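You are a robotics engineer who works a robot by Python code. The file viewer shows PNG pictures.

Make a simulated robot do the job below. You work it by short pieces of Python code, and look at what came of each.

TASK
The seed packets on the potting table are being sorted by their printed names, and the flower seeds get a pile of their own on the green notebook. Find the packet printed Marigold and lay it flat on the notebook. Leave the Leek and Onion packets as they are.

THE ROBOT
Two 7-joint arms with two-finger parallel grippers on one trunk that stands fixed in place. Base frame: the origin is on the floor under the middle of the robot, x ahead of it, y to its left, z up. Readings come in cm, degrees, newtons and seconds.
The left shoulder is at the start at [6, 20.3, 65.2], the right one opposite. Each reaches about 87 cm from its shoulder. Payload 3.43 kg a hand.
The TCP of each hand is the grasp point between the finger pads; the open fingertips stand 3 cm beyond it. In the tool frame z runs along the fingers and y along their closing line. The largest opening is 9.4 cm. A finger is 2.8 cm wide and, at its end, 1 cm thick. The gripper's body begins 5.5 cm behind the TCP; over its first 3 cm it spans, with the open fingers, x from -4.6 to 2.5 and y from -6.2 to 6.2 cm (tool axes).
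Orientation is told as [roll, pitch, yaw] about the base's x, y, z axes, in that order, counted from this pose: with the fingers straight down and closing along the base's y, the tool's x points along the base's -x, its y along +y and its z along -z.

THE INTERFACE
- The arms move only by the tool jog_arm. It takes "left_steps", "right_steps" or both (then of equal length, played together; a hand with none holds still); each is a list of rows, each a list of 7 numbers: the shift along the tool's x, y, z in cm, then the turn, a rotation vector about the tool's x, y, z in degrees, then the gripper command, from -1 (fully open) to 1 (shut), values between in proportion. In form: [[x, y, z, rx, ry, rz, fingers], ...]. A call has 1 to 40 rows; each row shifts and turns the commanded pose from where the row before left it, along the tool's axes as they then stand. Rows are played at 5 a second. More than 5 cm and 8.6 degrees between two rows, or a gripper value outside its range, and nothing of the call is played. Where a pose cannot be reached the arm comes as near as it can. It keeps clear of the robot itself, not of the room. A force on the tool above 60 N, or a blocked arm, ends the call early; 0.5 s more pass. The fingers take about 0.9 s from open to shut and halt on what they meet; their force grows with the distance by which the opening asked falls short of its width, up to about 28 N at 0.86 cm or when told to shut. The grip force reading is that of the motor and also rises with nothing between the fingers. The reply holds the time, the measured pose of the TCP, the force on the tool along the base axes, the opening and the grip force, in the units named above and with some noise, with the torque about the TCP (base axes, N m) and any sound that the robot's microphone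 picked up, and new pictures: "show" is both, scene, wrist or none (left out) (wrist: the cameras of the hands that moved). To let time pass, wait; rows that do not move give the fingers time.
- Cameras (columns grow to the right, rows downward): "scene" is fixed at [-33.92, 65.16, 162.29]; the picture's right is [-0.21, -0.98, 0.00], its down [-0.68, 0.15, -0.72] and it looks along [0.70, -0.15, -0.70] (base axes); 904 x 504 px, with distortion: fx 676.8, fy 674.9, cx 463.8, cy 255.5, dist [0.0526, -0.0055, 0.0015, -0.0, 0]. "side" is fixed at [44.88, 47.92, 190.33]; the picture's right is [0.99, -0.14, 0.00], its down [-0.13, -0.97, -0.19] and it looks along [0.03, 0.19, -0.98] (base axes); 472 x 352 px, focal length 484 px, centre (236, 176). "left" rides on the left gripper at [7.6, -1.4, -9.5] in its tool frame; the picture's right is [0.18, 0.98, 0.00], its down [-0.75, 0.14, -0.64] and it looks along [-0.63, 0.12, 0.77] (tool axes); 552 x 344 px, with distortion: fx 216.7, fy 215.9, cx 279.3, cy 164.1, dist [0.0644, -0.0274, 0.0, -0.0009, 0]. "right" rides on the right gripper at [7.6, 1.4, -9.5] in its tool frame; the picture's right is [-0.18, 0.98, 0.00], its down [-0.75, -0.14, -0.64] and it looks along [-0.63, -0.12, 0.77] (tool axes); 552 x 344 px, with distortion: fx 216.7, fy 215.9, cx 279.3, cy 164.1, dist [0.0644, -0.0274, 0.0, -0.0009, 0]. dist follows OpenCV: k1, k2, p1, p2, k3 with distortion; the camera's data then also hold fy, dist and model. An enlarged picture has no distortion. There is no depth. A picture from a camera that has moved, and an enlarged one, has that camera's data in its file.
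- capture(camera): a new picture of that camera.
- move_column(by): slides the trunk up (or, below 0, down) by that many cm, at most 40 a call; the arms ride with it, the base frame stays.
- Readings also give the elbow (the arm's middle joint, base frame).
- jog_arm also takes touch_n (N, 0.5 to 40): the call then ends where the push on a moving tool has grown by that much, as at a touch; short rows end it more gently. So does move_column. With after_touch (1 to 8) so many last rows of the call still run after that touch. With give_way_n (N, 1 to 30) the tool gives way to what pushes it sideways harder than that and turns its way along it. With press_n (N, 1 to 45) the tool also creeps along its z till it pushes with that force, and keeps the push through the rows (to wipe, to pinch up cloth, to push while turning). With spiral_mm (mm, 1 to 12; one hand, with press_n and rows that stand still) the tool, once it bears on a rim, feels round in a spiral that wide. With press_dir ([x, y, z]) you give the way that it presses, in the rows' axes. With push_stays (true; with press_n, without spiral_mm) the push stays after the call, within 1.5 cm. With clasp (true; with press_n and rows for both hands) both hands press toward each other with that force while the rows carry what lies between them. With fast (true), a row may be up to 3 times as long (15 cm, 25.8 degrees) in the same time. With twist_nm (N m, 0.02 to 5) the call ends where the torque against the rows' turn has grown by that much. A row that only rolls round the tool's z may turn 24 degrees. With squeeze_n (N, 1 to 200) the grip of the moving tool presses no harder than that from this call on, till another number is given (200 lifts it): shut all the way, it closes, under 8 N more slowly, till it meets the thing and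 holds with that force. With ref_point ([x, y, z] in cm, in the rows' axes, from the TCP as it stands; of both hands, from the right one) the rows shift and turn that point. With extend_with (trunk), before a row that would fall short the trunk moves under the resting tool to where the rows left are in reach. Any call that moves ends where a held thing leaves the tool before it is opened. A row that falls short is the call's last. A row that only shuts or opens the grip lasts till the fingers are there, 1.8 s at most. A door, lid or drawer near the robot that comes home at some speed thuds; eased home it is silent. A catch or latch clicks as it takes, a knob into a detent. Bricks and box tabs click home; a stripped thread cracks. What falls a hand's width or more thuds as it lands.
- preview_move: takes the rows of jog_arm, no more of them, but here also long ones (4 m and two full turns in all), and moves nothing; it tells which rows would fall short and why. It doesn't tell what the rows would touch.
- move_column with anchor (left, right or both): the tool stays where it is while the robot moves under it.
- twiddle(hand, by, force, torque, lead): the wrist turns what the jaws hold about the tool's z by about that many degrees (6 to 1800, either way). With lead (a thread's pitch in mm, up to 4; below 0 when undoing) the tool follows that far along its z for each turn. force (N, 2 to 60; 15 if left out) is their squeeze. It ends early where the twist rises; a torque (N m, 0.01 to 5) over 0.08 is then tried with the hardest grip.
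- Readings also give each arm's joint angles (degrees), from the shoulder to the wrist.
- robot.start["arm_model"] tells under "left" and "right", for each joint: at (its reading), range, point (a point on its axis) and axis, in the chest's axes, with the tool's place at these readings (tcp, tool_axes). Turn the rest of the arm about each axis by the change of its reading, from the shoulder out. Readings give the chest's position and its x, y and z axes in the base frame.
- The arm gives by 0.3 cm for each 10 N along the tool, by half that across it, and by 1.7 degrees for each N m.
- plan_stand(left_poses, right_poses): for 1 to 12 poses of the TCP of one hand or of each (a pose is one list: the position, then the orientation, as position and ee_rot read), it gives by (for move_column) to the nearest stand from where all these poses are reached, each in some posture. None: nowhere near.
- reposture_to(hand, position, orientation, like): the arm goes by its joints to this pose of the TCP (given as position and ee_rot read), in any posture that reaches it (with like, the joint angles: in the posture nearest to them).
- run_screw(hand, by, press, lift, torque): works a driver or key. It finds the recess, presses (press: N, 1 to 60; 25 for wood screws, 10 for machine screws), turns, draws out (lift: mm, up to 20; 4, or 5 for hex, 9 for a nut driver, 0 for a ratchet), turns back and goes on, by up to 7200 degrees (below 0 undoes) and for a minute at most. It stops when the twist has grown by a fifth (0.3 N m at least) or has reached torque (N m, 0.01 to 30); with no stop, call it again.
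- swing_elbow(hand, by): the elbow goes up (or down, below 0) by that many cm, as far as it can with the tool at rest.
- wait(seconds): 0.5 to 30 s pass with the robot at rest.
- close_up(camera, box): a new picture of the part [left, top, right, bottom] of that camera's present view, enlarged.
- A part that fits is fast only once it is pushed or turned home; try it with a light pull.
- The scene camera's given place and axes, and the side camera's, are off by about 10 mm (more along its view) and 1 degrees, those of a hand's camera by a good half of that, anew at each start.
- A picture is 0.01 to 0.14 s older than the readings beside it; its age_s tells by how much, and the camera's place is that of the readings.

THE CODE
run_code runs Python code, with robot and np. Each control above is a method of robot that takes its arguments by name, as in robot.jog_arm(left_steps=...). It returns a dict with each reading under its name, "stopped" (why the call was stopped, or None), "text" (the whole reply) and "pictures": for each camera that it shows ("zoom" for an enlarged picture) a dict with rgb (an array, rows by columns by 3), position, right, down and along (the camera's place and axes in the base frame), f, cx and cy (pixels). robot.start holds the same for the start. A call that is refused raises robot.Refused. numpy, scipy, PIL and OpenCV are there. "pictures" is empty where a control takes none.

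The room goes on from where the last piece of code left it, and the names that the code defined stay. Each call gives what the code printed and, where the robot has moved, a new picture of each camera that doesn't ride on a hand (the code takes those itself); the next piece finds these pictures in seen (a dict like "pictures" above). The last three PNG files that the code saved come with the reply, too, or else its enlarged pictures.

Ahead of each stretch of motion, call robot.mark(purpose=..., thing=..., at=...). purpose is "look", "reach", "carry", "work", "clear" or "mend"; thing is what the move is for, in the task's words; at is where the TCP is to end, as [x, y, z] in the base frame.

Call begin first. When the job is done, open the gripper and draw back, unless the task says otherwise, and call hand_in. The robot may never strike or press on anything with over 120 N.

Request:
begin()

```text
The code runs in /workdir/runs/start0.
clock: 0.0
left_position: [26.59, 36.51, 94.76]
left_ee_rot: [0.0, 0.2, 0.1]
left_force: [0.2, 0.0, 0.1]
left_wrist_torque: [-0.01, -0.01, 0.04]
left_width: 9.38
left_gripper_force: 0.2
left_joint angles: [52.8, -20.6, 31.4, 75.9, -8.7, 113.8, -26.4]
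left_elbow: [2.15, 23.68, 99.12]
right_position: [31.29, 0.43, 94.78]
right_ee_rot: [0.0, 0.1, 0.0]
right_force: [-0.3, -0.2, 0.8]
right_wrist_torque: [-0.03, -0.01, -0.02]
right_width: 9.39
right_gripper_force: 0.2
right_joint angles: [-60.0, 17.4, -6.5, 64.0, -10.8, 114.6, 50.4]
right_elbow: [13.18, -19.91, 98.81]
trunk travel left (down, up): [-20.7, 4.3]
chest position: [0.09, 0.1, 65.18]
chest axes: [[1.0, 0.0004, -0.0012], [-0.0004, 1.0, -0.0008], [0.0012, 0.0008, 1.0]]
at 0 s; pictures: scene, side
```

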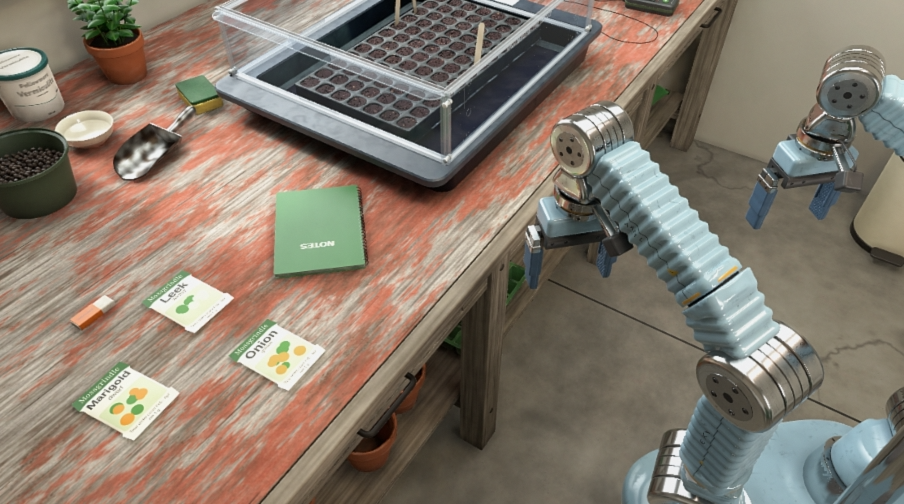

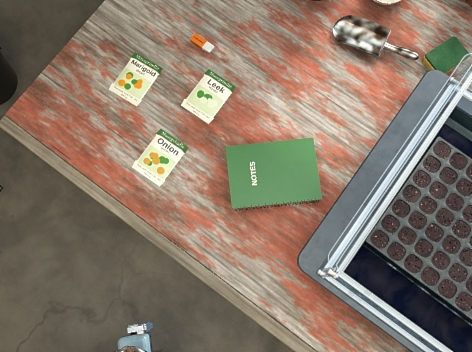

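```python
print(robot.start.keys())
for k,v in robot.start['pictures'].items():
    print(k,{a:b for a,b in v.items() if a!='rgb'})
print(robot.start['arm_model'])
z1=robot.close_up(camera='scene',box=[50,340,200,450])['pictures']['zoom']
z2=robot.close_up(camera='side',box=[90,35,180,120])['pictures']['zoom']
z3=robot.close_up(camera='side',box=[0,0,236,236])['pictures']['zoom']
for z in (z1,z2,z3): print({a:b for a,b in z.items() if a!='rgb'}, z['rgb'].shape)
```

```text
dict_keys(['stopped', 'text', 'clock', 'left_position', 'left_ee_rot', 'left_force', 'left_wrist_torque', 'left_width', 'left_gripper_force', 'left_joint angles', 'left_elbow', 'right_position', 'right_ee_rot', 'right_force', 'right_wrist_torque', 'right_width', 'right_gripper_force', 'right_joint angles', 'right_elbow', 'trunk travel left (down, up)', 'chest position', 'chest axes', 'pictures', 'arm_model'])
scene {'position': array([-33.92,  65.16, 162.29]), 'right': array([-0.2143, -0.9768,  0.    ]), 'down': array([-0.6826,  0.1498, -0.7153]), 'along': array([ 0.6987, -0.1533, -0.6988]), 'f': 676.8, 'cx': 463.8, 'cy': 255.5, 'fy': 674.9, 'dist': array([ 0.0526, -0.0055,  0.0015, -0.    ,  0.    ]), 'model': 'radial', 'age_s': 0.069}
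right {'position': array([ 23.72,   1.91, 104.21]), 'right': array([0.1838, 0.983 , 0.    ]), 'down': array([ 0.7538, -0.1409,  0.6418]), 'along': array([ 0.6309, -0.1179, -0.7668]), 'f': 216.7, 'cx': 279.3, 'cy': 164.1, 'fy': 215.9, 'dist': array([ 0.0644, -0.0274,  0.    , -0.0009,  0.    ]), 'model': 'radial', 'age_s': 0.098}
left {'position': array([ 18.96,  35.17, 104.14]), 'right': array([-0.1859,  0.9825, -0.0019]), 'down': array([0.7548, 0.144 , 0.64  ]), 'along': array([ 0.6291,  0.1176, -0.7684]), 'f': 216.7, 'cx': 279.3, 'cy': 164.1, 'fy': 215.9, 'dist': array([ 0.0644, -0.0274,  0.    , -0.0009,  0.    ]), 'model': 'radial', 'age_s': 0.098}
side {'position': array([ 44.88,  47.92, 190.33]), 'right': array([ 0.9909, -0.135 ,  0.    ]), 'down': array([-0.1325, -0.9725, -0.1915]), 'along': array([ 0.0258,  0.1898, -0.9815]), 'f': 483.6, 'cx': 236.0, 'cy': 176.0, 'age_s': 0.075}
{'left': {'at': [52.8, -20.57, 31.39, 75.9, -8.7, 113.82, -26.39], 'range': [[-129.0, 129.0], [-84.0, 118.0], [-147.0, 147.0], [2.0, 147.0], [-164.0, 164.0], [-115.0, 115.0], [-172.0, 172.0]], 'point': [[5.94, 14.69, -15.08], [5.92, 20.23, 0.13], [3.72, 20.82, 10.17], [1.87, 23.68, 34.23], [8.61, 27.64, 41.64], [26.25, 36.4, 50.37], [26.26, 36.41, 43.37]], 'axis': [[-0.0011, 0.3422, 0.9397], [-0.7963, 0.5681, -0.2078], [0.2136, -0.0573, -0.9752], [-0.3849, 0.9126, -0.138], [-0.8188, -0.4066, -0.4053], [-0.4449, 0.8956, 0.0003], [-0.0013, -0.001, 1.0]], 'slides': [False, False, False, False, False, False, False], 'tcp': [26.28, 36.42, 29.87], 'tool_axes': [[-1.0, -0.0006, -0.0013], [-0.0006, 1.0, 0.001], [0.0013, 0.001, -1.0]]}, 'right': {'at': [-60.04, 17.45, -6.5, 64.01, -10.8, 114.57, 50.41], 'range': [[-129.0, 129.0], [-84.0, 118.0], [-147.0, 147.0], [2.0, 147.0], [-164.0, 164.0], [-115.0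, 115.0], [-172.0, 172.0]], 'point': [[5.94, -14.77, -15.1], [5.92, -20.33, 0.1], [7.45, -21.2, 10.24], [13.11, -20.22, 33.85], [18.55, -14.7, 41.34], [31.02, 0.4, 50.33], [31.03, 0.4, 43.33]], 'axis': [[0.0011, 0.3436, -0.9391], [-0.8666, 0.469, 0.1706], [0.1486, -0.0839, 0.9854], [-0.807, 0.5656, 0.1698], [0.5789, 0.7007, 0.417], [-0.7709, 0.637, -0.0004], [0.0012, 0.0008, -1.0]], 'slides': [False, False, False, False, False, False, False], 'tcp': [31.05, 0.41, 29.83], 'tool_axes': [[-1.0, -0.0004, -0.0012], [-0.0004, 1.0, 0.0008], [0.0012, 0.0008, -1.0]]}}
{'position': array([-33.92,  65.16, 162.29]), 'right': array([-0.2143, -0.9768,  0.    ]), 'down': array([-0.6826,  0.1498, -0.7153]), 'along': array([ 0.6987, -0.1533, -0.6988]), 'f': 3127.5, 'cx': 1991.6, 'cy': -382.6, 'age_s': 0.069} (506, 904, 3)
{'position': array([ 44.88,  47.92, 190.33]), 'right': array([ 0.9909, -0.135 ,  0.    ]), 'down': array([-0.1325, -0.9725, -0.1915]), 'along': array([ 0.0258,  0.1898, -0.9815]), 'f': 2002.5, 'cx': 654.3, 'cy': 583.9, 'age_s': 0.075} (352, 472, 3)
{'position': array([ 44.88,  47.92, 190.33]), 'right': array([ 0.9909, -0.135 ,  0.    ]), 'down': array([-0.1325, -0.9725, -0.1915]), 'along': array([ 0.0258,  0.1898, -0.9815]), 'f': 721.2, 'cx': 352.0, 'cy': 262.5, 'age_s': 0.075} (352, 472, 3)
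at 0 s; pictures: 002_zoom.png, 003_zoom.png, 004_zoom.png
```

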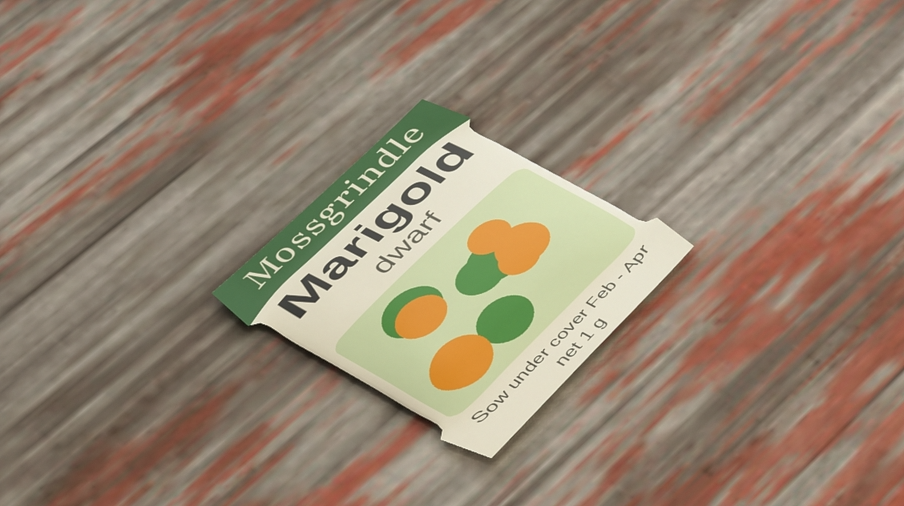

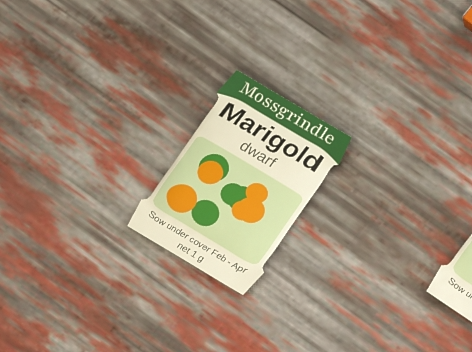

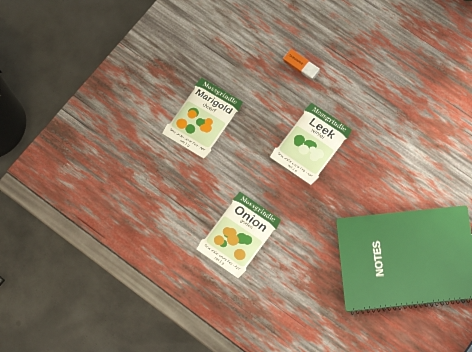

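```python
import cv2
def ray(p,u,v):
    if 'dist' in p:
        K=np.array([[p['f'],0,p['cx']],[0,p['fy'],p['cy']],[0,0,1]])
        x,y=cv2.undistortPoints(np.array([[[u,v]]],float),K,np.array(p['dist']))[0,0]
    else:
        x=(u-p['cx'])/p['f'];y=(v-p['cy'])/p['f']
    d=np.array(p['along'])+x*np.array(p['right'])+y*np.array(p['down'])
    return np.array(p['position'],float),d/np.linalg.norm(d)
def tri(rays):
    A=np.zeros((3,3));b=np.zeros(3)
    for o,d in rays:
        M=np.eye(3)-np.outer(d,d);A+=M;b+=M@o
    P=np.linalg.solve(A,b)
    return P,[np.linalg.norm(np.cross(P-o,d)) for o,d in rays]
def onz(p,u,v,z):
    o,d=ray(p,u,v);return o+d*(z-o[2])/d[2]
def proj(p,P):
    q=np.array(P)-p['position'];c=np.array([q@p['right'],q@p['down'],q@p['along']])
    if 'dist' in p:
        K=np.array([[p['f'],0,p['cx']],[0,p['fy'],p['cy']],[0,0,1]])
        return cv2.projectPoints(c[None],np.zeros(3),np.zeros(3),K,np.array(p['dist']))[0][0,0]
    return np.array([p['cx']+p['f']*c[0]/c[2],p['cy']+p['f']*c[1]/c[2]])
np.set_printoptions(precision=2,suppress=True)
pairs={'TL':((212,293),(236,70)),'TR':((424,99),(350,137)),'BR':((694,245),(245,294)),'BL':((492,458),(127,227)),'orange':((461,362),(181.5,198.5)),'green':((505,319),(205,213))}
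PP={}
for k,(a,b) in pairs.items():
    P,e=tri([ray(z1,*a),ray(z2,*b)]);PP[k]=P;print(k,P,np.round(e,2))
for a,b in (('TL','TR'),('TR','BR'),('BR','BL'),('BL','TL')): print(a,b,np.linalg.norm(PP[a]-PP[b]))
z4=robot.close_up(camera='scene',box=[230,175,410,285])['pictures']['zoom']
z5=robot.close_up(camera='side',box=[210,120,340,225])['pictures']['zoom']
z6=robot.close_up(camera='scene',box=[65,390,145,445])['pictures']['zoom']
```

```text
TL [ 27.84 103.53  83.25] [1.7 1.7]
TR [33.97 98.47 83.25] [1.65 1.65]
BR [27.07 90.09 82.68] [1.64 1.64]
BL [20.75 95.04 82.75] [1.71 1.71]
orange [24.03 96.21 83.02] [1.69 1.69]
green [25.29 95.14 83.01] [1.68 1.68]
TL TR 7.940688842751061
TR BR 10.869010814438395
BR BL 8.025393544246754
BL TL 11.067157489930233
at 0 s; pictures: 005_zoom.png, 006_zoom.png, 007_zoom.png
```

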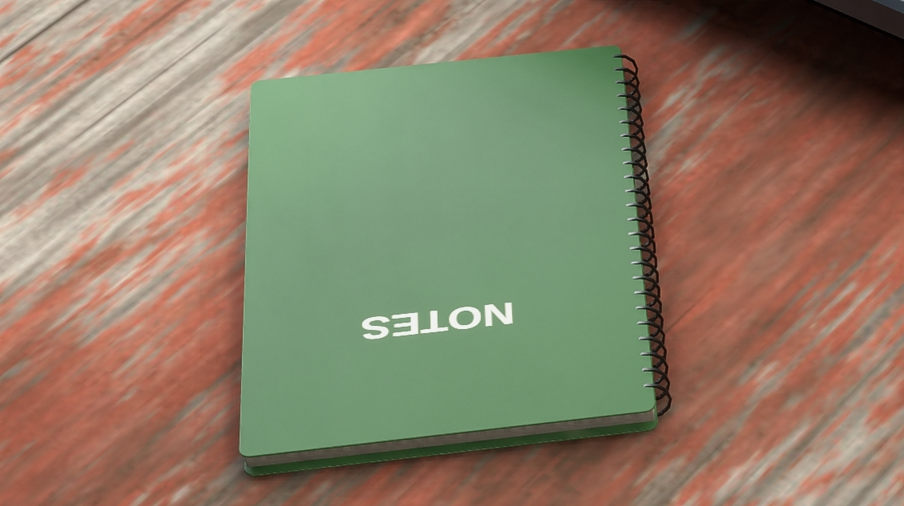

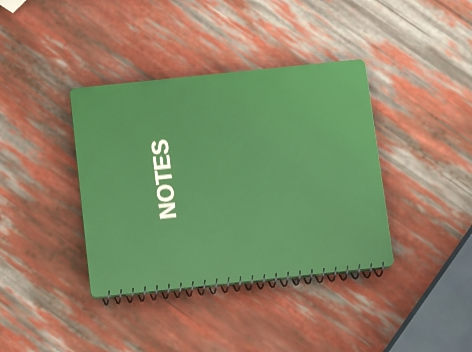

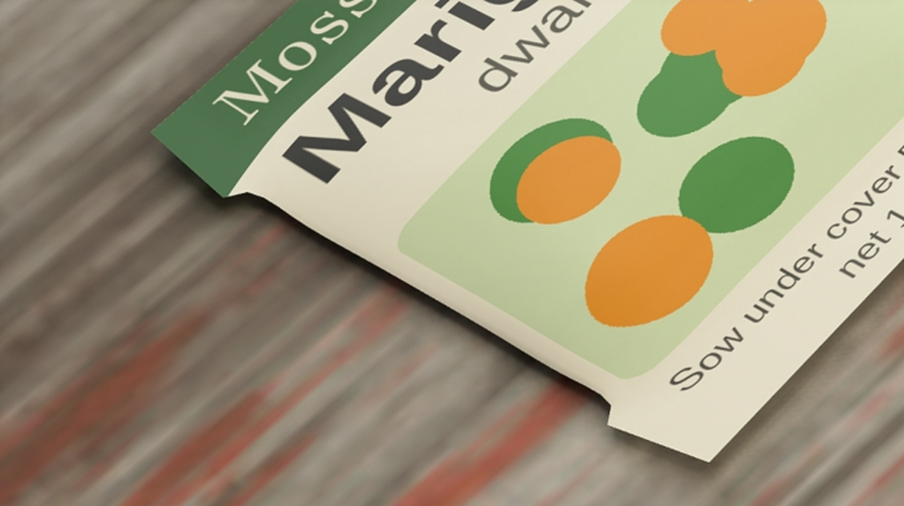

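```python
from PIL import Image
def save(p,name,s=1):
    im=Image.fromarray(p['rgb'] if isinstance(p,dict) else p)
    if s!=1: im=im.resize((int(im.width*s),int(im.height*s)),Image.BICUBIC)
    im.save(name)
L0=robot.capture(camera='left')['pictures']['left']
R0=robot.capture(camera='right')['pictures']['right']
S0=robot.start['pictures']['scene'];D0=robot.start['pictures']['side']
save(L0,'l0.png',2);save(R0,'r0.png',2);save(D0,'d0.png',2.5)
pairs={'a':((239,457),(70,88)),'b':((251,80),(364,58)),'c':((620,45),(393,267)),'d':((655,407),(92,298))}
NB={}
for k,(a,b) in pairs.items():
    P,e=tri([ray(z4,*a),ray(z5,*b)]);NB[k]=P;print(k,P,np.round(e,2))
for a,b in ('ab','bc','cd','da'): print(np.linalg.norm(NB[a]-NB[b]))
```

```text
a [46.37 77.22 83.78] [1.5 1.5]
b [66.34 76.29 84.72] [1.43 1.43]
c [65.95 61.92 84.45] [1.36 1.36]
d [46.   62.75 83.63] [1.45 1.45]
20.010240649625345
14.375218544199212
19.980318263858678
14.472471038394112
at 0 s; pictures: l0.png, r0.png, d0.png
```

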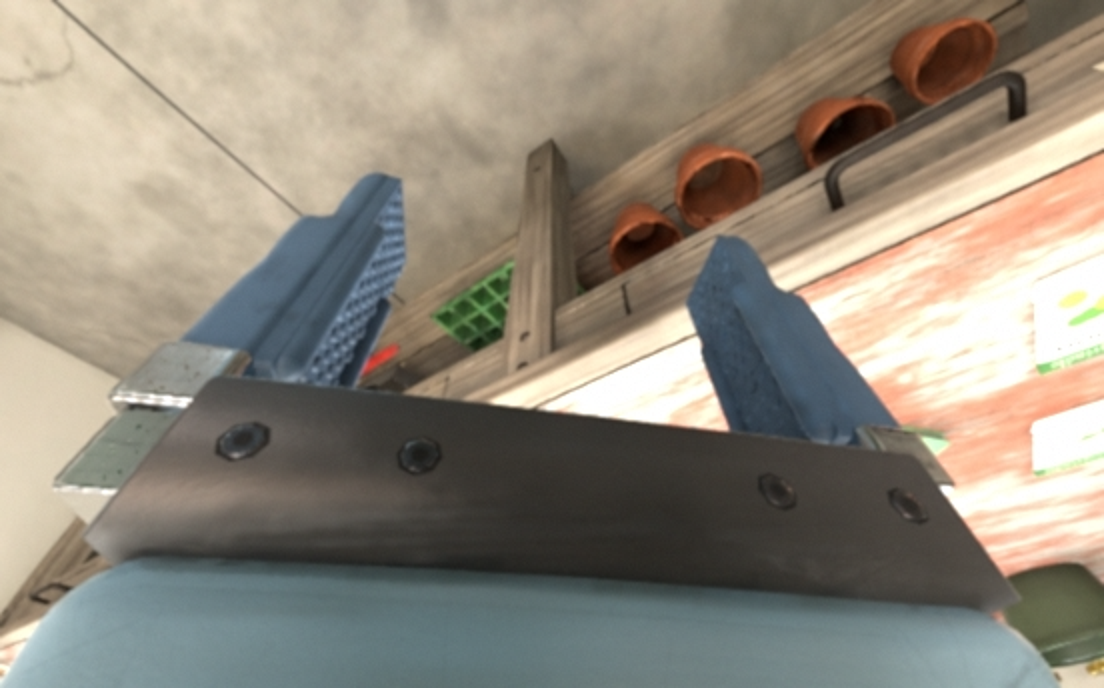

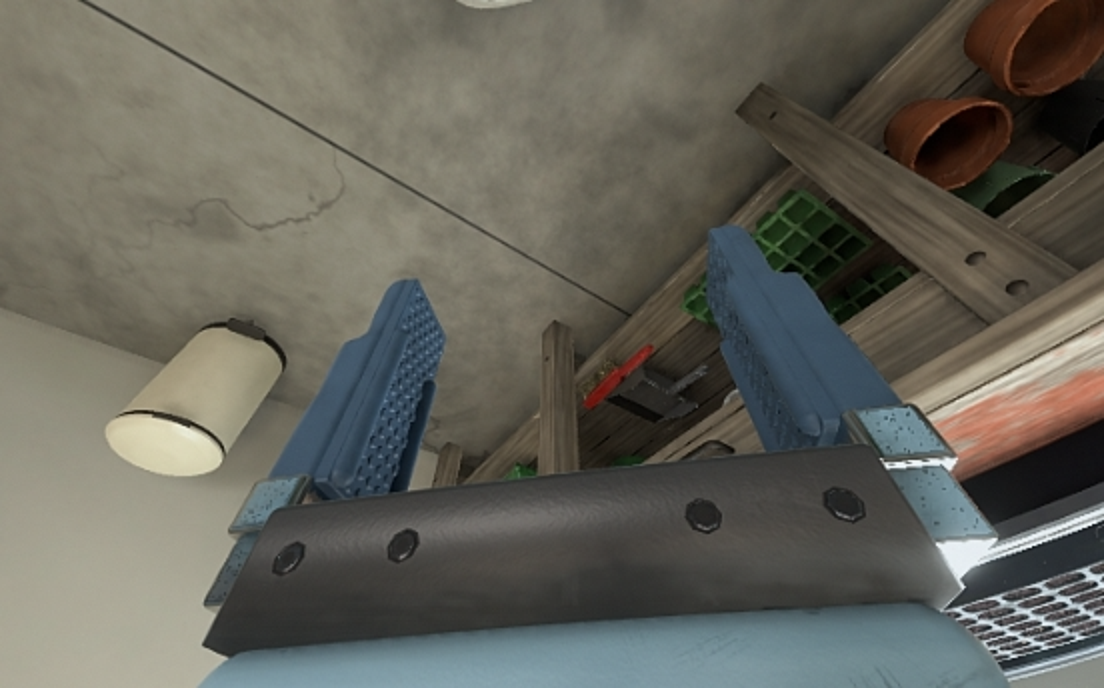

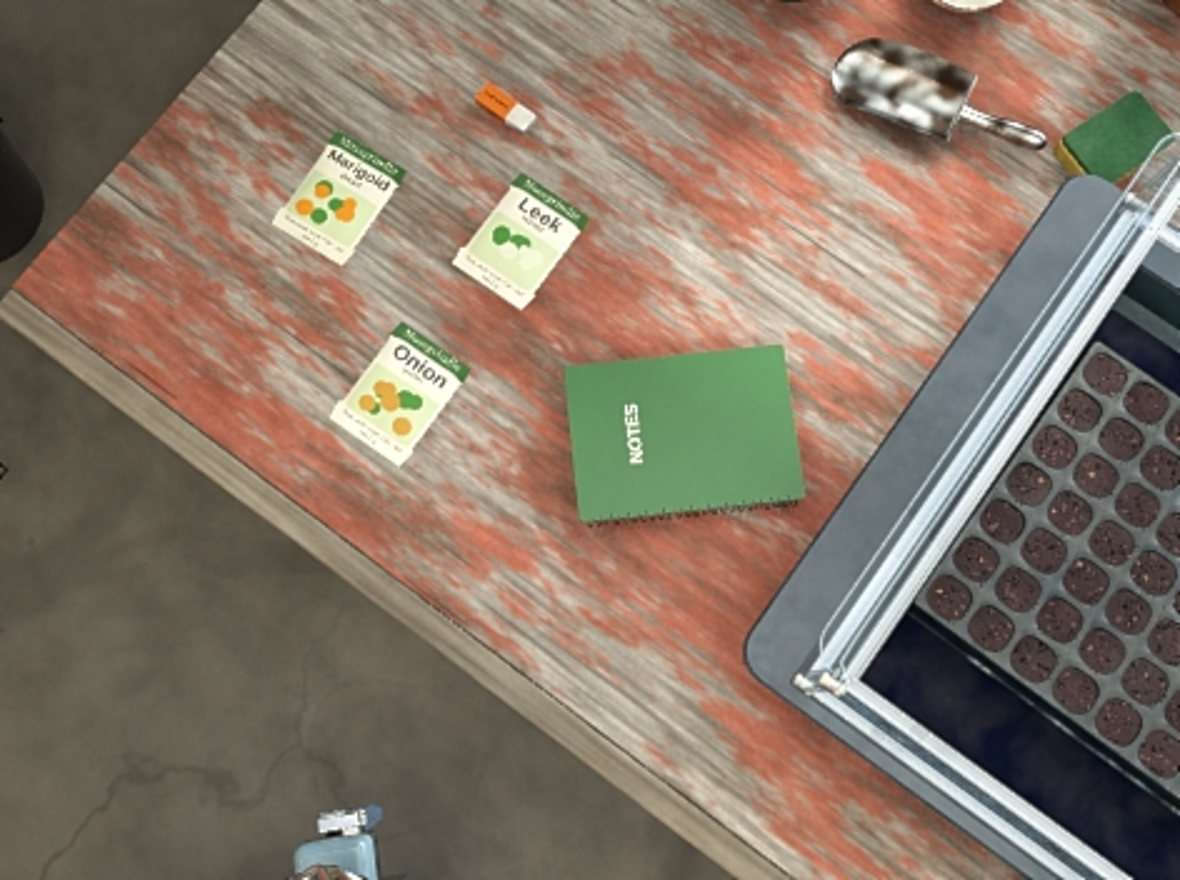

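```python
h1=robot.close_up(camera='scene',box=[480,185,660,295])['pictures']['zoom']
h2=robot.close_up(camera='scene',box=[715,130,895,240])['pictures']['zoom']
h3=robot.close_up(camera='side',box=[100,296,175,352])['pictures']['zoom']
for nm,h,tcp in (('h1',h1,robot.start['left_position']),('h2',h2,robot.start['right_position']),('h3',h3,robot.start['left_position'])):
    im=h['rgb'].copy()
    for sy in (-1,1):
        for dx in (-1.4,1.4):
            for dy in (4.7,5.7):
                for dz in (-3,0):
                    u=proj(h,np.array(tcp)+[dx,sy*dy,dz])
                    cv2.circle(im,(int(u[0]),int(u[1])),2,(255,0,0) if dz<0 else (255,255,0),-1)
    save(im,nm+'.png',1 if nm!='h3' else 2)
```

```text
at 0 s; pictures: h1.png, h2.png, h3.png
```

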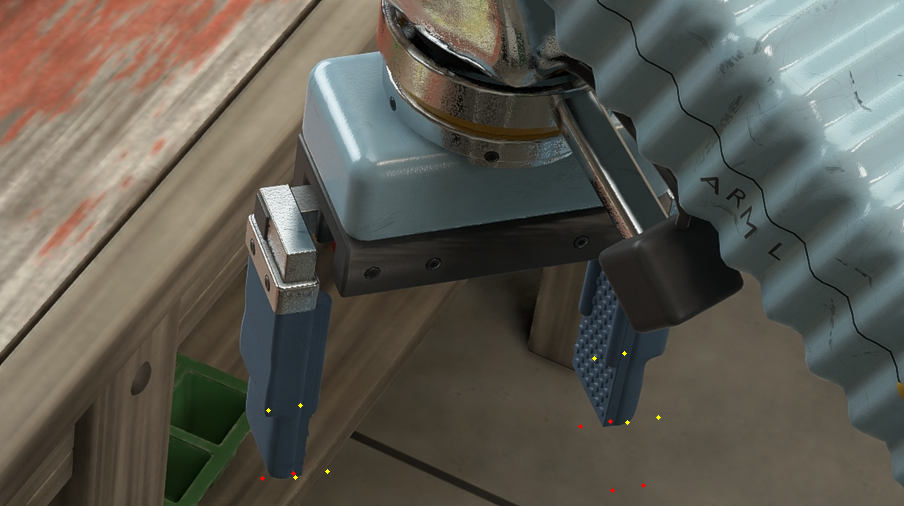

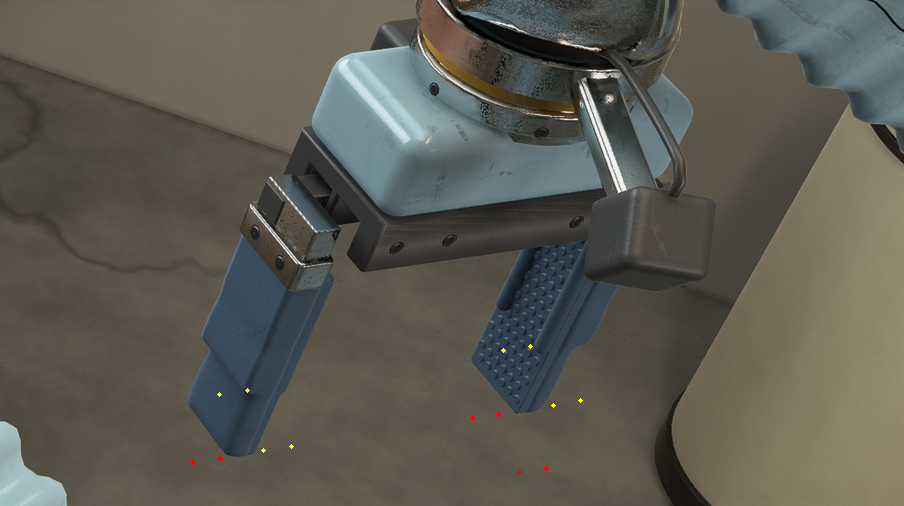

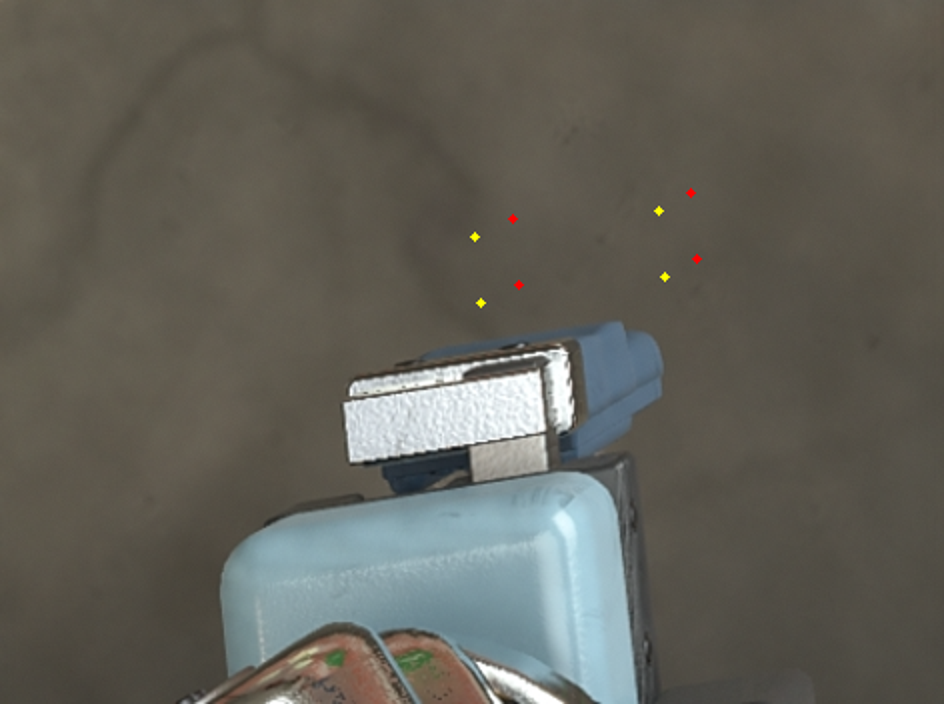

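```python
l1=robot.close_up(camera='left',box=[400,120,552,250])['pictures']['zoom']
s1=robot.close_up(camera='scene',box=[125,260,345,400])['pictures']['zoom']
d1=robot.close_up(camera='side',box=[100,60,270,195])['pictures']['zoom']
save(l1,'l1.png',2);save(s1,'s1.png');save(d1,'d1.png',2)
```

```text
at 0 s; pictures: l1.png, s1.png, d1.png
```

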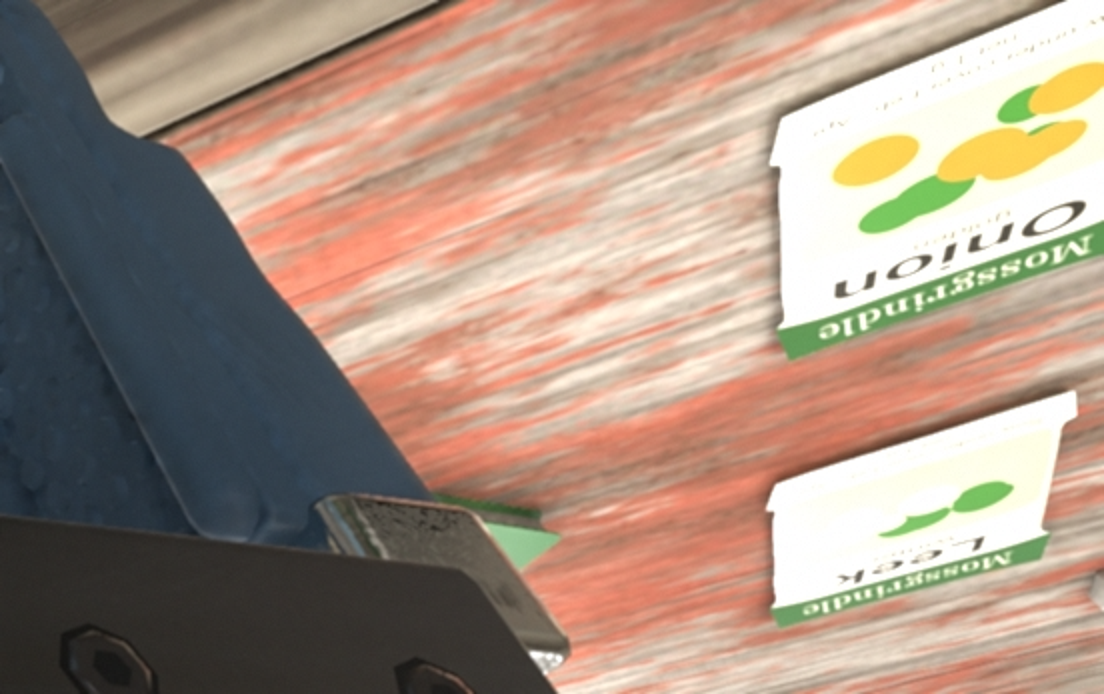

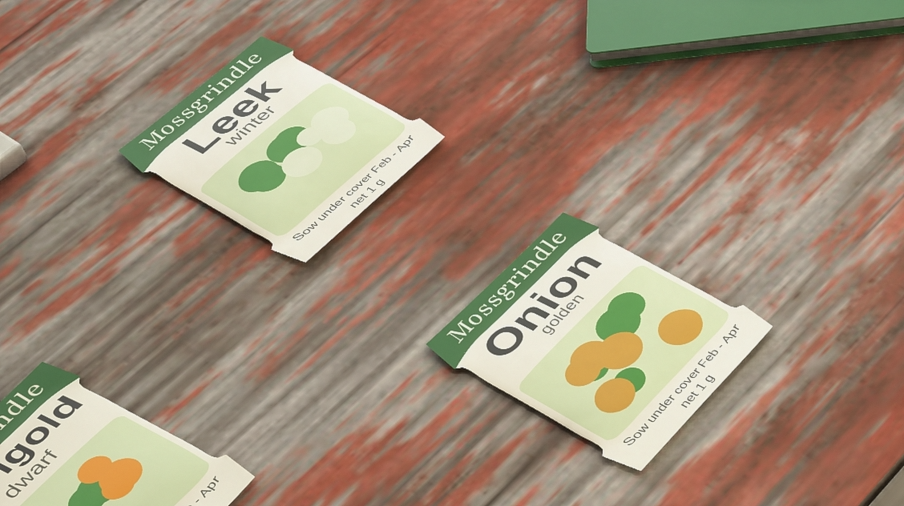

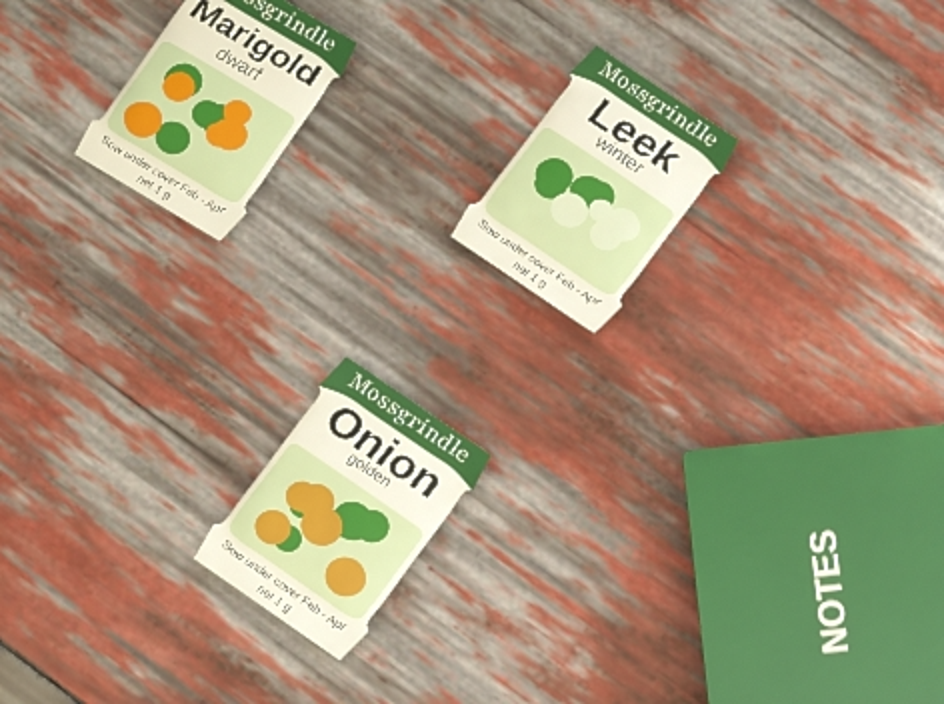

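```python
from scipy.optimize import least_squares
from scipy.spatial.transform import Rotation as Ro
R00=np.diag([-1.,1,-1])
def Rof(e): return Ro.from_euler('xyz',e,degrees=True).as_matrix()@R00
def eof(R): return Ro.from_matrix(R@R00.T).as_euler('xyz',degrees=True)
Lp=np.array(robot.start['left_position']);Rp=np.array(robot.start['right_position'])
RL0=Rof(robot.start['left_ee_rot'])
for p in (z1,z4,z6,h1,h2,s1,S0): p['cam']='scene'
for p in (z2,z3,z5,h3,d1,D0): p['cam']='side'
for p in (l1,L0): p['cam']='left';p['Rt']=RL0
obs=[]
def add(n,*a):
    for p,u,v in a: obs.append((n,p,u,v))
for k,(a,b) in {'mTL':((212,293),(236,70)),'mTR':((424,99),(350,137)),'mBR':((694,245),(245,294)),'mBL':((492,458),(127,227)),'morange':((461,362),(181.5,198.5)),'mgreen':((505,319),(205,213))}.items(): add(k,(z1,*a),(z2,*b))
for k,(a,b) in pairs.items(): add('n'+k,(z4,*a),(z5,*b))
add('na',(l1,562/2,535/2))
add('lTL',(s1,121,153),(d1,597/2,46/2),(l1,1042/2,559/2))
add('lTR',(s1,263,37),(d1,739/2,138/2),(l1,778/2,626/2))
add('lBR',(s1,444,137),(d1,596/2,333/2),(l1,776/2,485/2))
add('lBL',(s1,306,262),(d1,450/2,237/2),(l1,1075/2,391/2))
add('oTL',(s1,427,344),(d1,346/2,357/2))
add('oTR',(s1,565,212),(d1,489/2,453/2),(l1,790/2,359/2))
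add('oBR',(s1,772,326),(d1,340/2,660/2),(l1,781/2,118/2))
add('oBL',(s1,641,471),(d1,194/2,557/2))
add('oor',(s1,680.5,327),(d1,345.5/2,576.5/2),(l1,876/2,160/2))
known=[(h1,574,365,Lp+[1.4,-4.7,-3]),(h1,605,427,Lp+[-1.4,-4.7,-3]),(h1,303,475,Lp+[-1.4,4.7,-3]),(h1,244,421,Lp+[1.4,5.7,-3]),
(h2,471,360,Rp+[1.4,-4.7,-3]),(h2,516,413,Rp+[-1.4,-4.7,-3]),(h2,187,405,Rp+[1.4,5.7,-3]),(h2,256,453,Rp+[-1.4,4.7,-3]),
(h3,658/2,328/2,Lp+[1.4,5.7,-3]),(h3,664/2,393/2,Lp+[1.4,4.7,-3])]
cams=['scene','side','left']
def corr(p,x):
    c=x[6*cams.index(p['cam']):][:6];t=c[:3];w=np.radians(c[3:])
    if p['cam']=='left': t=p['Rt']@t;w=p['Rt']@w
    R=Ro.from_rotvec(w).as_matrix();q=dict(p)
    q['position']=p['position']+t
    for k in ('right','down','along'): q[k]=R@p[k]
    return q
def fit(extra=None):
    names=sorted({o[0] for o in obs})
    P0=[tri([ray(p,u,v) for n,p,u,v in obs if n==m])[0] for m in names]
    def res(x):
        P=dict(zip(names,x[18:].reshape(-1,3)));r=[]
        for n,p,u,v in obs:
            q=corr(p,x);r+=list((proj(q,P[n])-[u,v])/p['f']/(0.0006 if p['cam']!='left' else 0.004))
        for p,u,v,X in known:
            r+=list((proj(corr(p,x),X)-[u,v])/p['f']/0.0015)
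        r+=list(x[:12]/np.tile([.8,.8,.8,.7,.7,.7],2))+list(x[12:18]/np.array([.45,.45,.45,.4,.4,.4]))
        for grp,s in ((['na','nb','nc','nd'],.05),([a+b for a in 'mlo' for b in('TL','TR')],.08),([a+b for a in 'mlo' for b in('BL','BR')],.08)):
            z=np.array([P[g][2] for g in grp]);r+=list((z-z.mean())/s)
        if extra: r+=extra(x,P)
        return np.array(r)
    s=least_squares(res,np.r_[np.zeros(18),np.ravel(P0)])
    C=np.linalg.inv(s.jac.T@s.jac);sd=np.sqrt(np.diag(C))
    print('cost',s.cost,len(s.fun)-len(s.x));print(s.x[:18].reshape(3,6))
    P=dict(zip(names,s.x[18:].reshape(-1,3)))
    for n,e in zip(names,sd[18:].reshape(-1,3)): print(n,P[n],e)
    return s.x[:18],P
X,P=fit()
```

```text
cost 18.866007832893533 71
[[ 0.61 -0.18 -0.8  -0.19  1.22  0.03]
 [ 0.5   0.91 -0.1   0.48 -0.17 -0.82]
 [-0.53 -0.   -0.41 -0.46 -0.58 -0.05]]
lBL [38.36 90.59 78.71] [0.22 0.27 0.25]
lBR [44.39 85.   78.7 ] [0.22 0.26 0.25]
lTL [46.37 98.92 78.77] [0.26 0.33 0.27]
lTR [52.34 93.31 78.78] [0.26 0.31 0.27]
mBL [21.44 97.21 78.7 ] [0.23 0.28 0.25]
mBR [27.83 92.   78.67] [0.22 0.26 0.25]
mTL [ 28.92 106.08  78.85] [0.26 0.34 0.27]
mTR [ 35.14 100.76  78.84] [0.25 0.32 0.27]
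mgreen [26.11 97.29 78.9 ] [0.24 0.29 0.28]
morange [24.83 98.4  78.91] [0.24 0.29 0.28]
na [47.54 78.61 79.5 ] [0.22 0.24 0.25]
nb [68.51 77.68 79.53] [0.31 0.28 0.26]
nc [67.77 62.73 79.51] [0.3  0.21 0.26]
nd [46.89 63.69 79.51] [0.2  0.17 0.25]
oBL [24.91 77.15 78.67] [0.18 0.19 0.24]
oBR [30.9  71.52 78.7 ] [0.17 0.17 0.23]
oTL [32.87 85.49 78.81] [0.21 0.24 0.26]
oTR [38.8  79.88 78.82] [0.2  0.22 0.25]
oor [31.6  75.25 78.77] [0.18 0.19 0.24]
at 0 s; pictures: none, as the robot has not moved
```

```python
AM=robot.start['arm_model']['left']
def fk(q,chest):
    pts=np.array(AM['point'],float);ax=np.array(AM['axis'],float)
    R=np.eye(3);t=np.zeros(3);out=[]
    for i in range(7):
        out.append(R@pts[i]+t)
        Ri=Ro.from_rotvec(ax[i]/np.linalg.norm(ax[i])*np.radians(q[i]-AM['at'][i])).as_matrix()
        t=t+R@(pts[i]-Ri@pts[i]);R=R@Ri
    CA=np.array(robot.start['chest axes']).T
    return CA@(R@np.array(AM['tcp'])+t)+chest, CA@R@np.array(AM['tool_axes']).T, np.array(out)@CA.T+chest
ch=np.array(robot.start['chest position'])
print(fk(AM['at'],ch)[0])
for e in (2,5,10,15,20,25,30,40):
    q=list(AM['at']);q[3]=e;o=fk(q,ch)[2];print(e,np.linalg.norm(o[5]-o[1]))
Dc=corr(D0,X);Sc=corr(S0,X)
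for uv in ((12,293),(430,603),(790,878),(262,0)): print('edge',onz(Dc,uv[0]/2.5,uv[1]/2.5,78.5))
for uv in ((262,503),(400,343),(520,207)): print('edge s',onz(Sc,*uv,78.5))
C=np.mean([P['m'+k] for k in('TL','TR','BL','BR')],0);d=P['mTL']+P['mTR']-P['mBL']-P['mBR'];psi=np.degrees(np.arctan2(d[1],d[0]));print(C,psi)
def Rt(psi,a):
    p=np.radians(psi);a=np.radians(a);d=np.array([np.cos(p),np.sin(p),0]);Z=np.array([0,0,1.])
    z=d*np.cos(a)-Z*np.sin(a);x=d*np.sin(a)+Z*np.cos(a)
    return np.c_[x,np.cross(z,x),z]
CORNER=np.array([-1.4,0,3.0])
def dirv(psi): return np.array([np.cos(np.radians(psi)),np.sin(np.radians(psi)),0])
for s in (0,-1.5,-3):
    for a in (22,25,28,31,35,40):
        R=Rt(psi,a);c=C+s*dirv(psi);c[2]=78.5;t=c-R@CORNER
        w=t-20.5*R[:,2]
        r=robot.plan_stand(left_poses=[list(t)+list(eof(R))])
        print(s,a,t,round(np.linalg.norm(w-[6,20.33,69.6]),1),r.get('by'))
print(r)
f1=robot.close_up(camera='left',box=[140,75,240,165])['pictures']['zoom']
f2=robot.close_up(camera='left',box=[492,120,552,190])['pictures']['zoom']
f3=robot.close_up(camera='side',box=[0,95,80,155])['pictures']['zoom']
save(f1,'f1.png',1.5);save(f2,'f2.png',1.5);save(f3,'f3.png',1.5)
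```

```text
[26.39 36.55 94.99]
2 66.11129303613279
5 66.24990907853345
10 66.38016362018372
15 66.38425790070777
20 66.26218408547972
25 66.01417564227549
30 65.64070692010053
40 64.5204848824014
edge [-4.1 94.  78.5]
edge [32.18 58.44 78.5 ]
edge [60.5  29.91 78.5 ]
edge [ 22.76 121.54  78.5 ]
edge s [ 9.01 80.88 78.5 ]
edge s [29.99 60.4  78.5 ]
edge s [56.47 34.02 78.5 ]
[28.33 99.01 78.76] 49.99296230844843
0 22 [26.88 97.28 80.92] 65.8 None
0 25 [26.97 97.38 81.04] 66.6 None
0 28 [27.05 97.49 81.14] 67.4 None
0 31 [27.14 97.6  81.25] 68.3 None
0 35 [27.27 97.75 81.37] 69.5 None
0 40 [27.43 97.94 81.5 ] 71.1 None
-1.5 22 [25.92 96.14 80.92] 64.6 None
-1.5 25 [26.   96.23 81.04] 65.4 None
-1.5 28 [26.09 96.34 81.14] 66.2 None
-1.5 31 [26.18 96.45 81.25] 67.1 None
-1.5 35 [26.3  96.6  81.37] 68.3 None
-1.5 40 [26.47 96.79 81.5 ] 69.9 None
-3 22 [24.95 94.99 80.92] 63.4 None
-3 25 [25.04 95.09 81.04] 64.2 None
-3 28 [25.12 95.19 81.14] 65.0 None
-3 31 [25.21 95.3  81.25] 65.9 None
-3 35 [25.34 95.45 81.37] 67.1 None
-3 40 [25.51 95.64 81.5 ] 68.7 None
{'stopped': None, 'text': 'by: None', 'by': None, 'pictures': {}}
at 0 s; pictures: scene, side, f1.png, f2.png, f3.png
```

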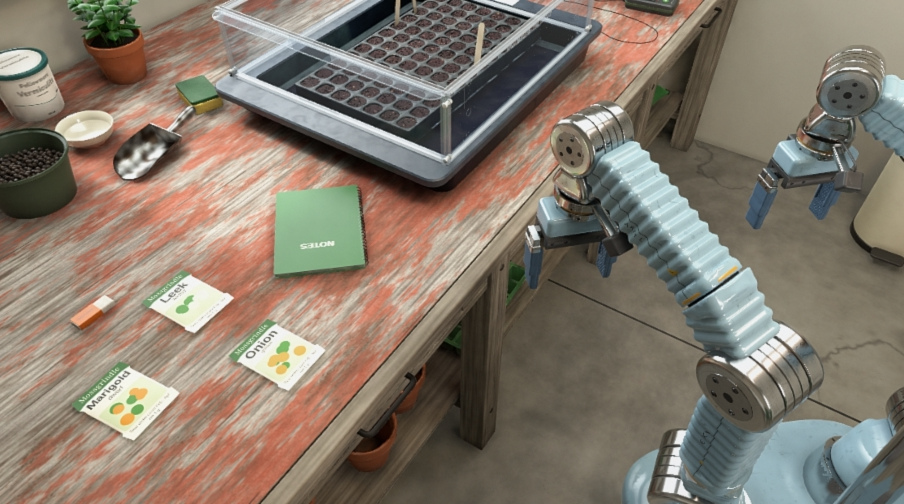

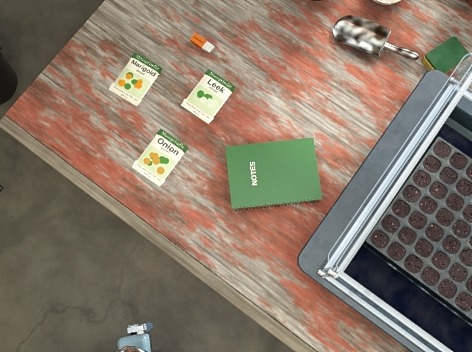

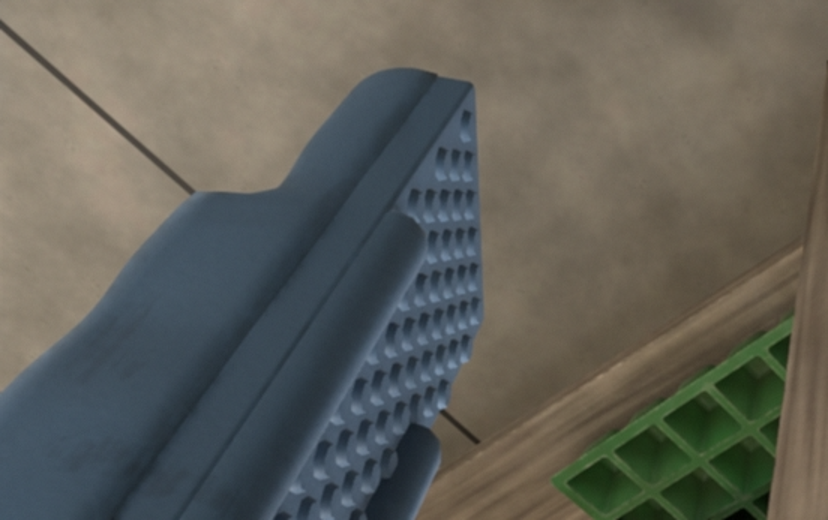

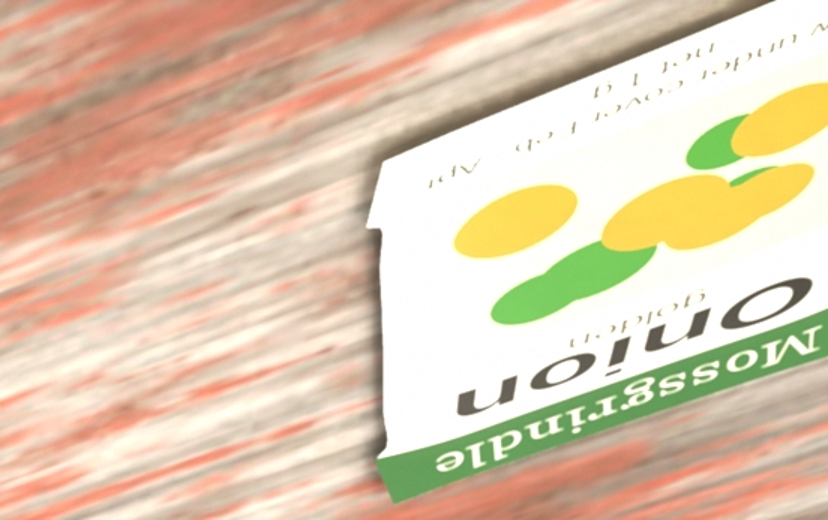

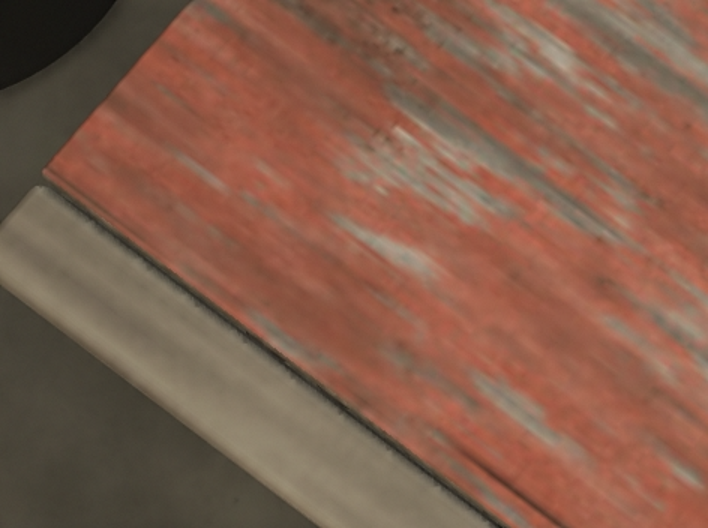

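```python
rng_=np.array(AM['range'])
def ik(t,R,chest,q0,w=0.002):
    def f(q):
        p,Q,_=fk(q,chest)
        return np.r_[p-t,Ro.from_matrix(Q@R.T).as_rotvec()*30,w*(q-q0)]
    s=least_squares(f,np.clip(q0,rng_[:,0]+1.1,rng_[:,1]-1.1),bounds=(rng_[:,0]+1,rng_[:,1]-1))
    return s.x,np.linalg.norm(s.fun[:6])
chU=ch+[0,0,4.3]
R=Rt(psi,25);c=C-3*dirv(psi);c[2]=78.5;t=c-R@CORNER
print(eof(R))
rs=np.random.RandomState(0)
for i in range(10):
    q0=np.array(AM['at']) if i==0 else rs.uniform(rng_[:,0],rng_[:,1])
    q,e=ik(t,R,chU,q0);print(q,round(e,2),fk(q,chU)[2][3])
def rows_to(p0,R0,poses,g):
    rows=[]
    for i,(p,R) in enumerate(poses):
        rows.append([float(v) for v in list(R0.T@(p-p0))+list(Ro.from_matrix(R0.T@R).as_rotvec(degrees=True))+[g[i] if np.ndim(g) else g]]);p0,R0=p,R
    return rows
print(robot.preview_move(left_steps=rows_to(Lp,RL0,[(t,R)],-1))['text'])
for s in (-3,-5,-7,-9,-12,-15,-20):
    o=[]
    for a in (15,20,25,30,40,50,60,70):
        R=Rt(psi,a);c=C+s*dirv(psi);c[2]=78.5;t=c-R@CORNER
        w=t-20.5*R[:,2]
        o.append((a,round(float(np.linalg.norm(w-[6,20.33,69.6])),1),robot.plan_stand(left_poses=[list(t)+list(eof(R))]).get('by')))
    print(s,o)
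```

```text
[   0.     65.   -130.01]
[  74.85   31.98  -16.07   42.49 -117.56  -40.87  -64.44] 0.0 [10.54 49.11 88.09]
[  68.81   33.4   -30.73   42.48 -106.53  -44.43  -66.55] 0.0 [12.02 49.04 87.77]
[ 87.62  31.81  13.04  42.46  38.45  35.26 123.11] 0.0 [ 7.69 49.47 88.  ]
[-116.57  -64.92   45.62   42.49  163.     75.05  132.09] 0.0 [17.08 52.42 75.82]
[103.52  61.42 123.64  42.46  86.61 -52.1  -12.5 ] 0.0 [ 2.13 53.88 76.71]
[ -65.51  -56.12  -71.79   59.39  -89.95   39.58 -171.  ] 3.53 [-2.39 52.38 79.25]
[ 78.73  31.55  -7.14  42.52  55.51  38.93 117.36] 0.01 [ 9.65 49.18 88.17]
[  81.25   31.47   -1.46   42.48 -129.09  -37.8   -61.24] 0.0 [ 9.1  49.25 88.16]
[ 65.5   34.69 -39.53  42.5  -99.98 -46.79 -67.35] 0.01 [12.93 49.04 87.44]
[  75.19   31.95  -15.29   42.44 -118.19  -40.71  -64.25] 0.0 [10.46 49.12 88.09]
left hand would fall short: row 1 (row 1: joint 7 at its end (1 is at the shoulder); short by 3.5 cm and 9.0 degrees; another posture of the arm reaches the last pose; with extend_with the robot looks for a place from which the rows are in reach)
-3 [(15, 61.8, None), (20, 62.9, None), (25, 64.2, None), (30, 65.6, None), (40, 68.7, None), (50, 72.2, None), (60, 75.8, None), (70, 79.5, None)]
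-5 [(15, 60.2, 0.0), (20, 61.3, 0.0), (25, 62.6, None), (30, 64.0, None), (40, 67.1, None), (50, 70.6, None), (60, 74.2, None), (70, 77.9, None)]
-7 [(15, 58.6, 0.0), (20, 59.8, 0.0), (25, 61.0, 0.0), (30, 62.5, None), (40, 65.6, None), (50, 69.0, None), (60, 72.6, None), (70, 76.3, None)]
-9 [(15, 57.1, 0.0), (20, 58.2, 0.0), (25, 59.5, 0.0), (30, 60.9, 0.0), (40, 64.1, None), (50, 67.5, None), (60, 71.1, None), (70, 74.7, None)]
-12 [(15, 54.9, 0.0), (20, 56.0, 0.0), (25, 57.3, 0.0), (30, 58.7, 0.0), (40, 61.8, None), (50, 65.2, None), (60, 68.8, None), (70, 72.4, None)]
-15 [(15, 52.7, 0.0), (20, 53.8, 0.0), (25, 55.1, 0.0), (30, 56.5, 0.0), (40, 59.6, 0.0), (50, 63.0, None), (60, 66.5, None), (70, 70.1, None)]
-20 [(15, 49.3, 0.0), (20, 50.4, 0.0), (25, 51.7, 0.0), (30, 53.1, 0.0), (40, 56.2, 0.0), (50, 59.5, 0.0), (60, 62.9, None), (70, 66.4, None)]
at 0 s; pictures: scene, side
```

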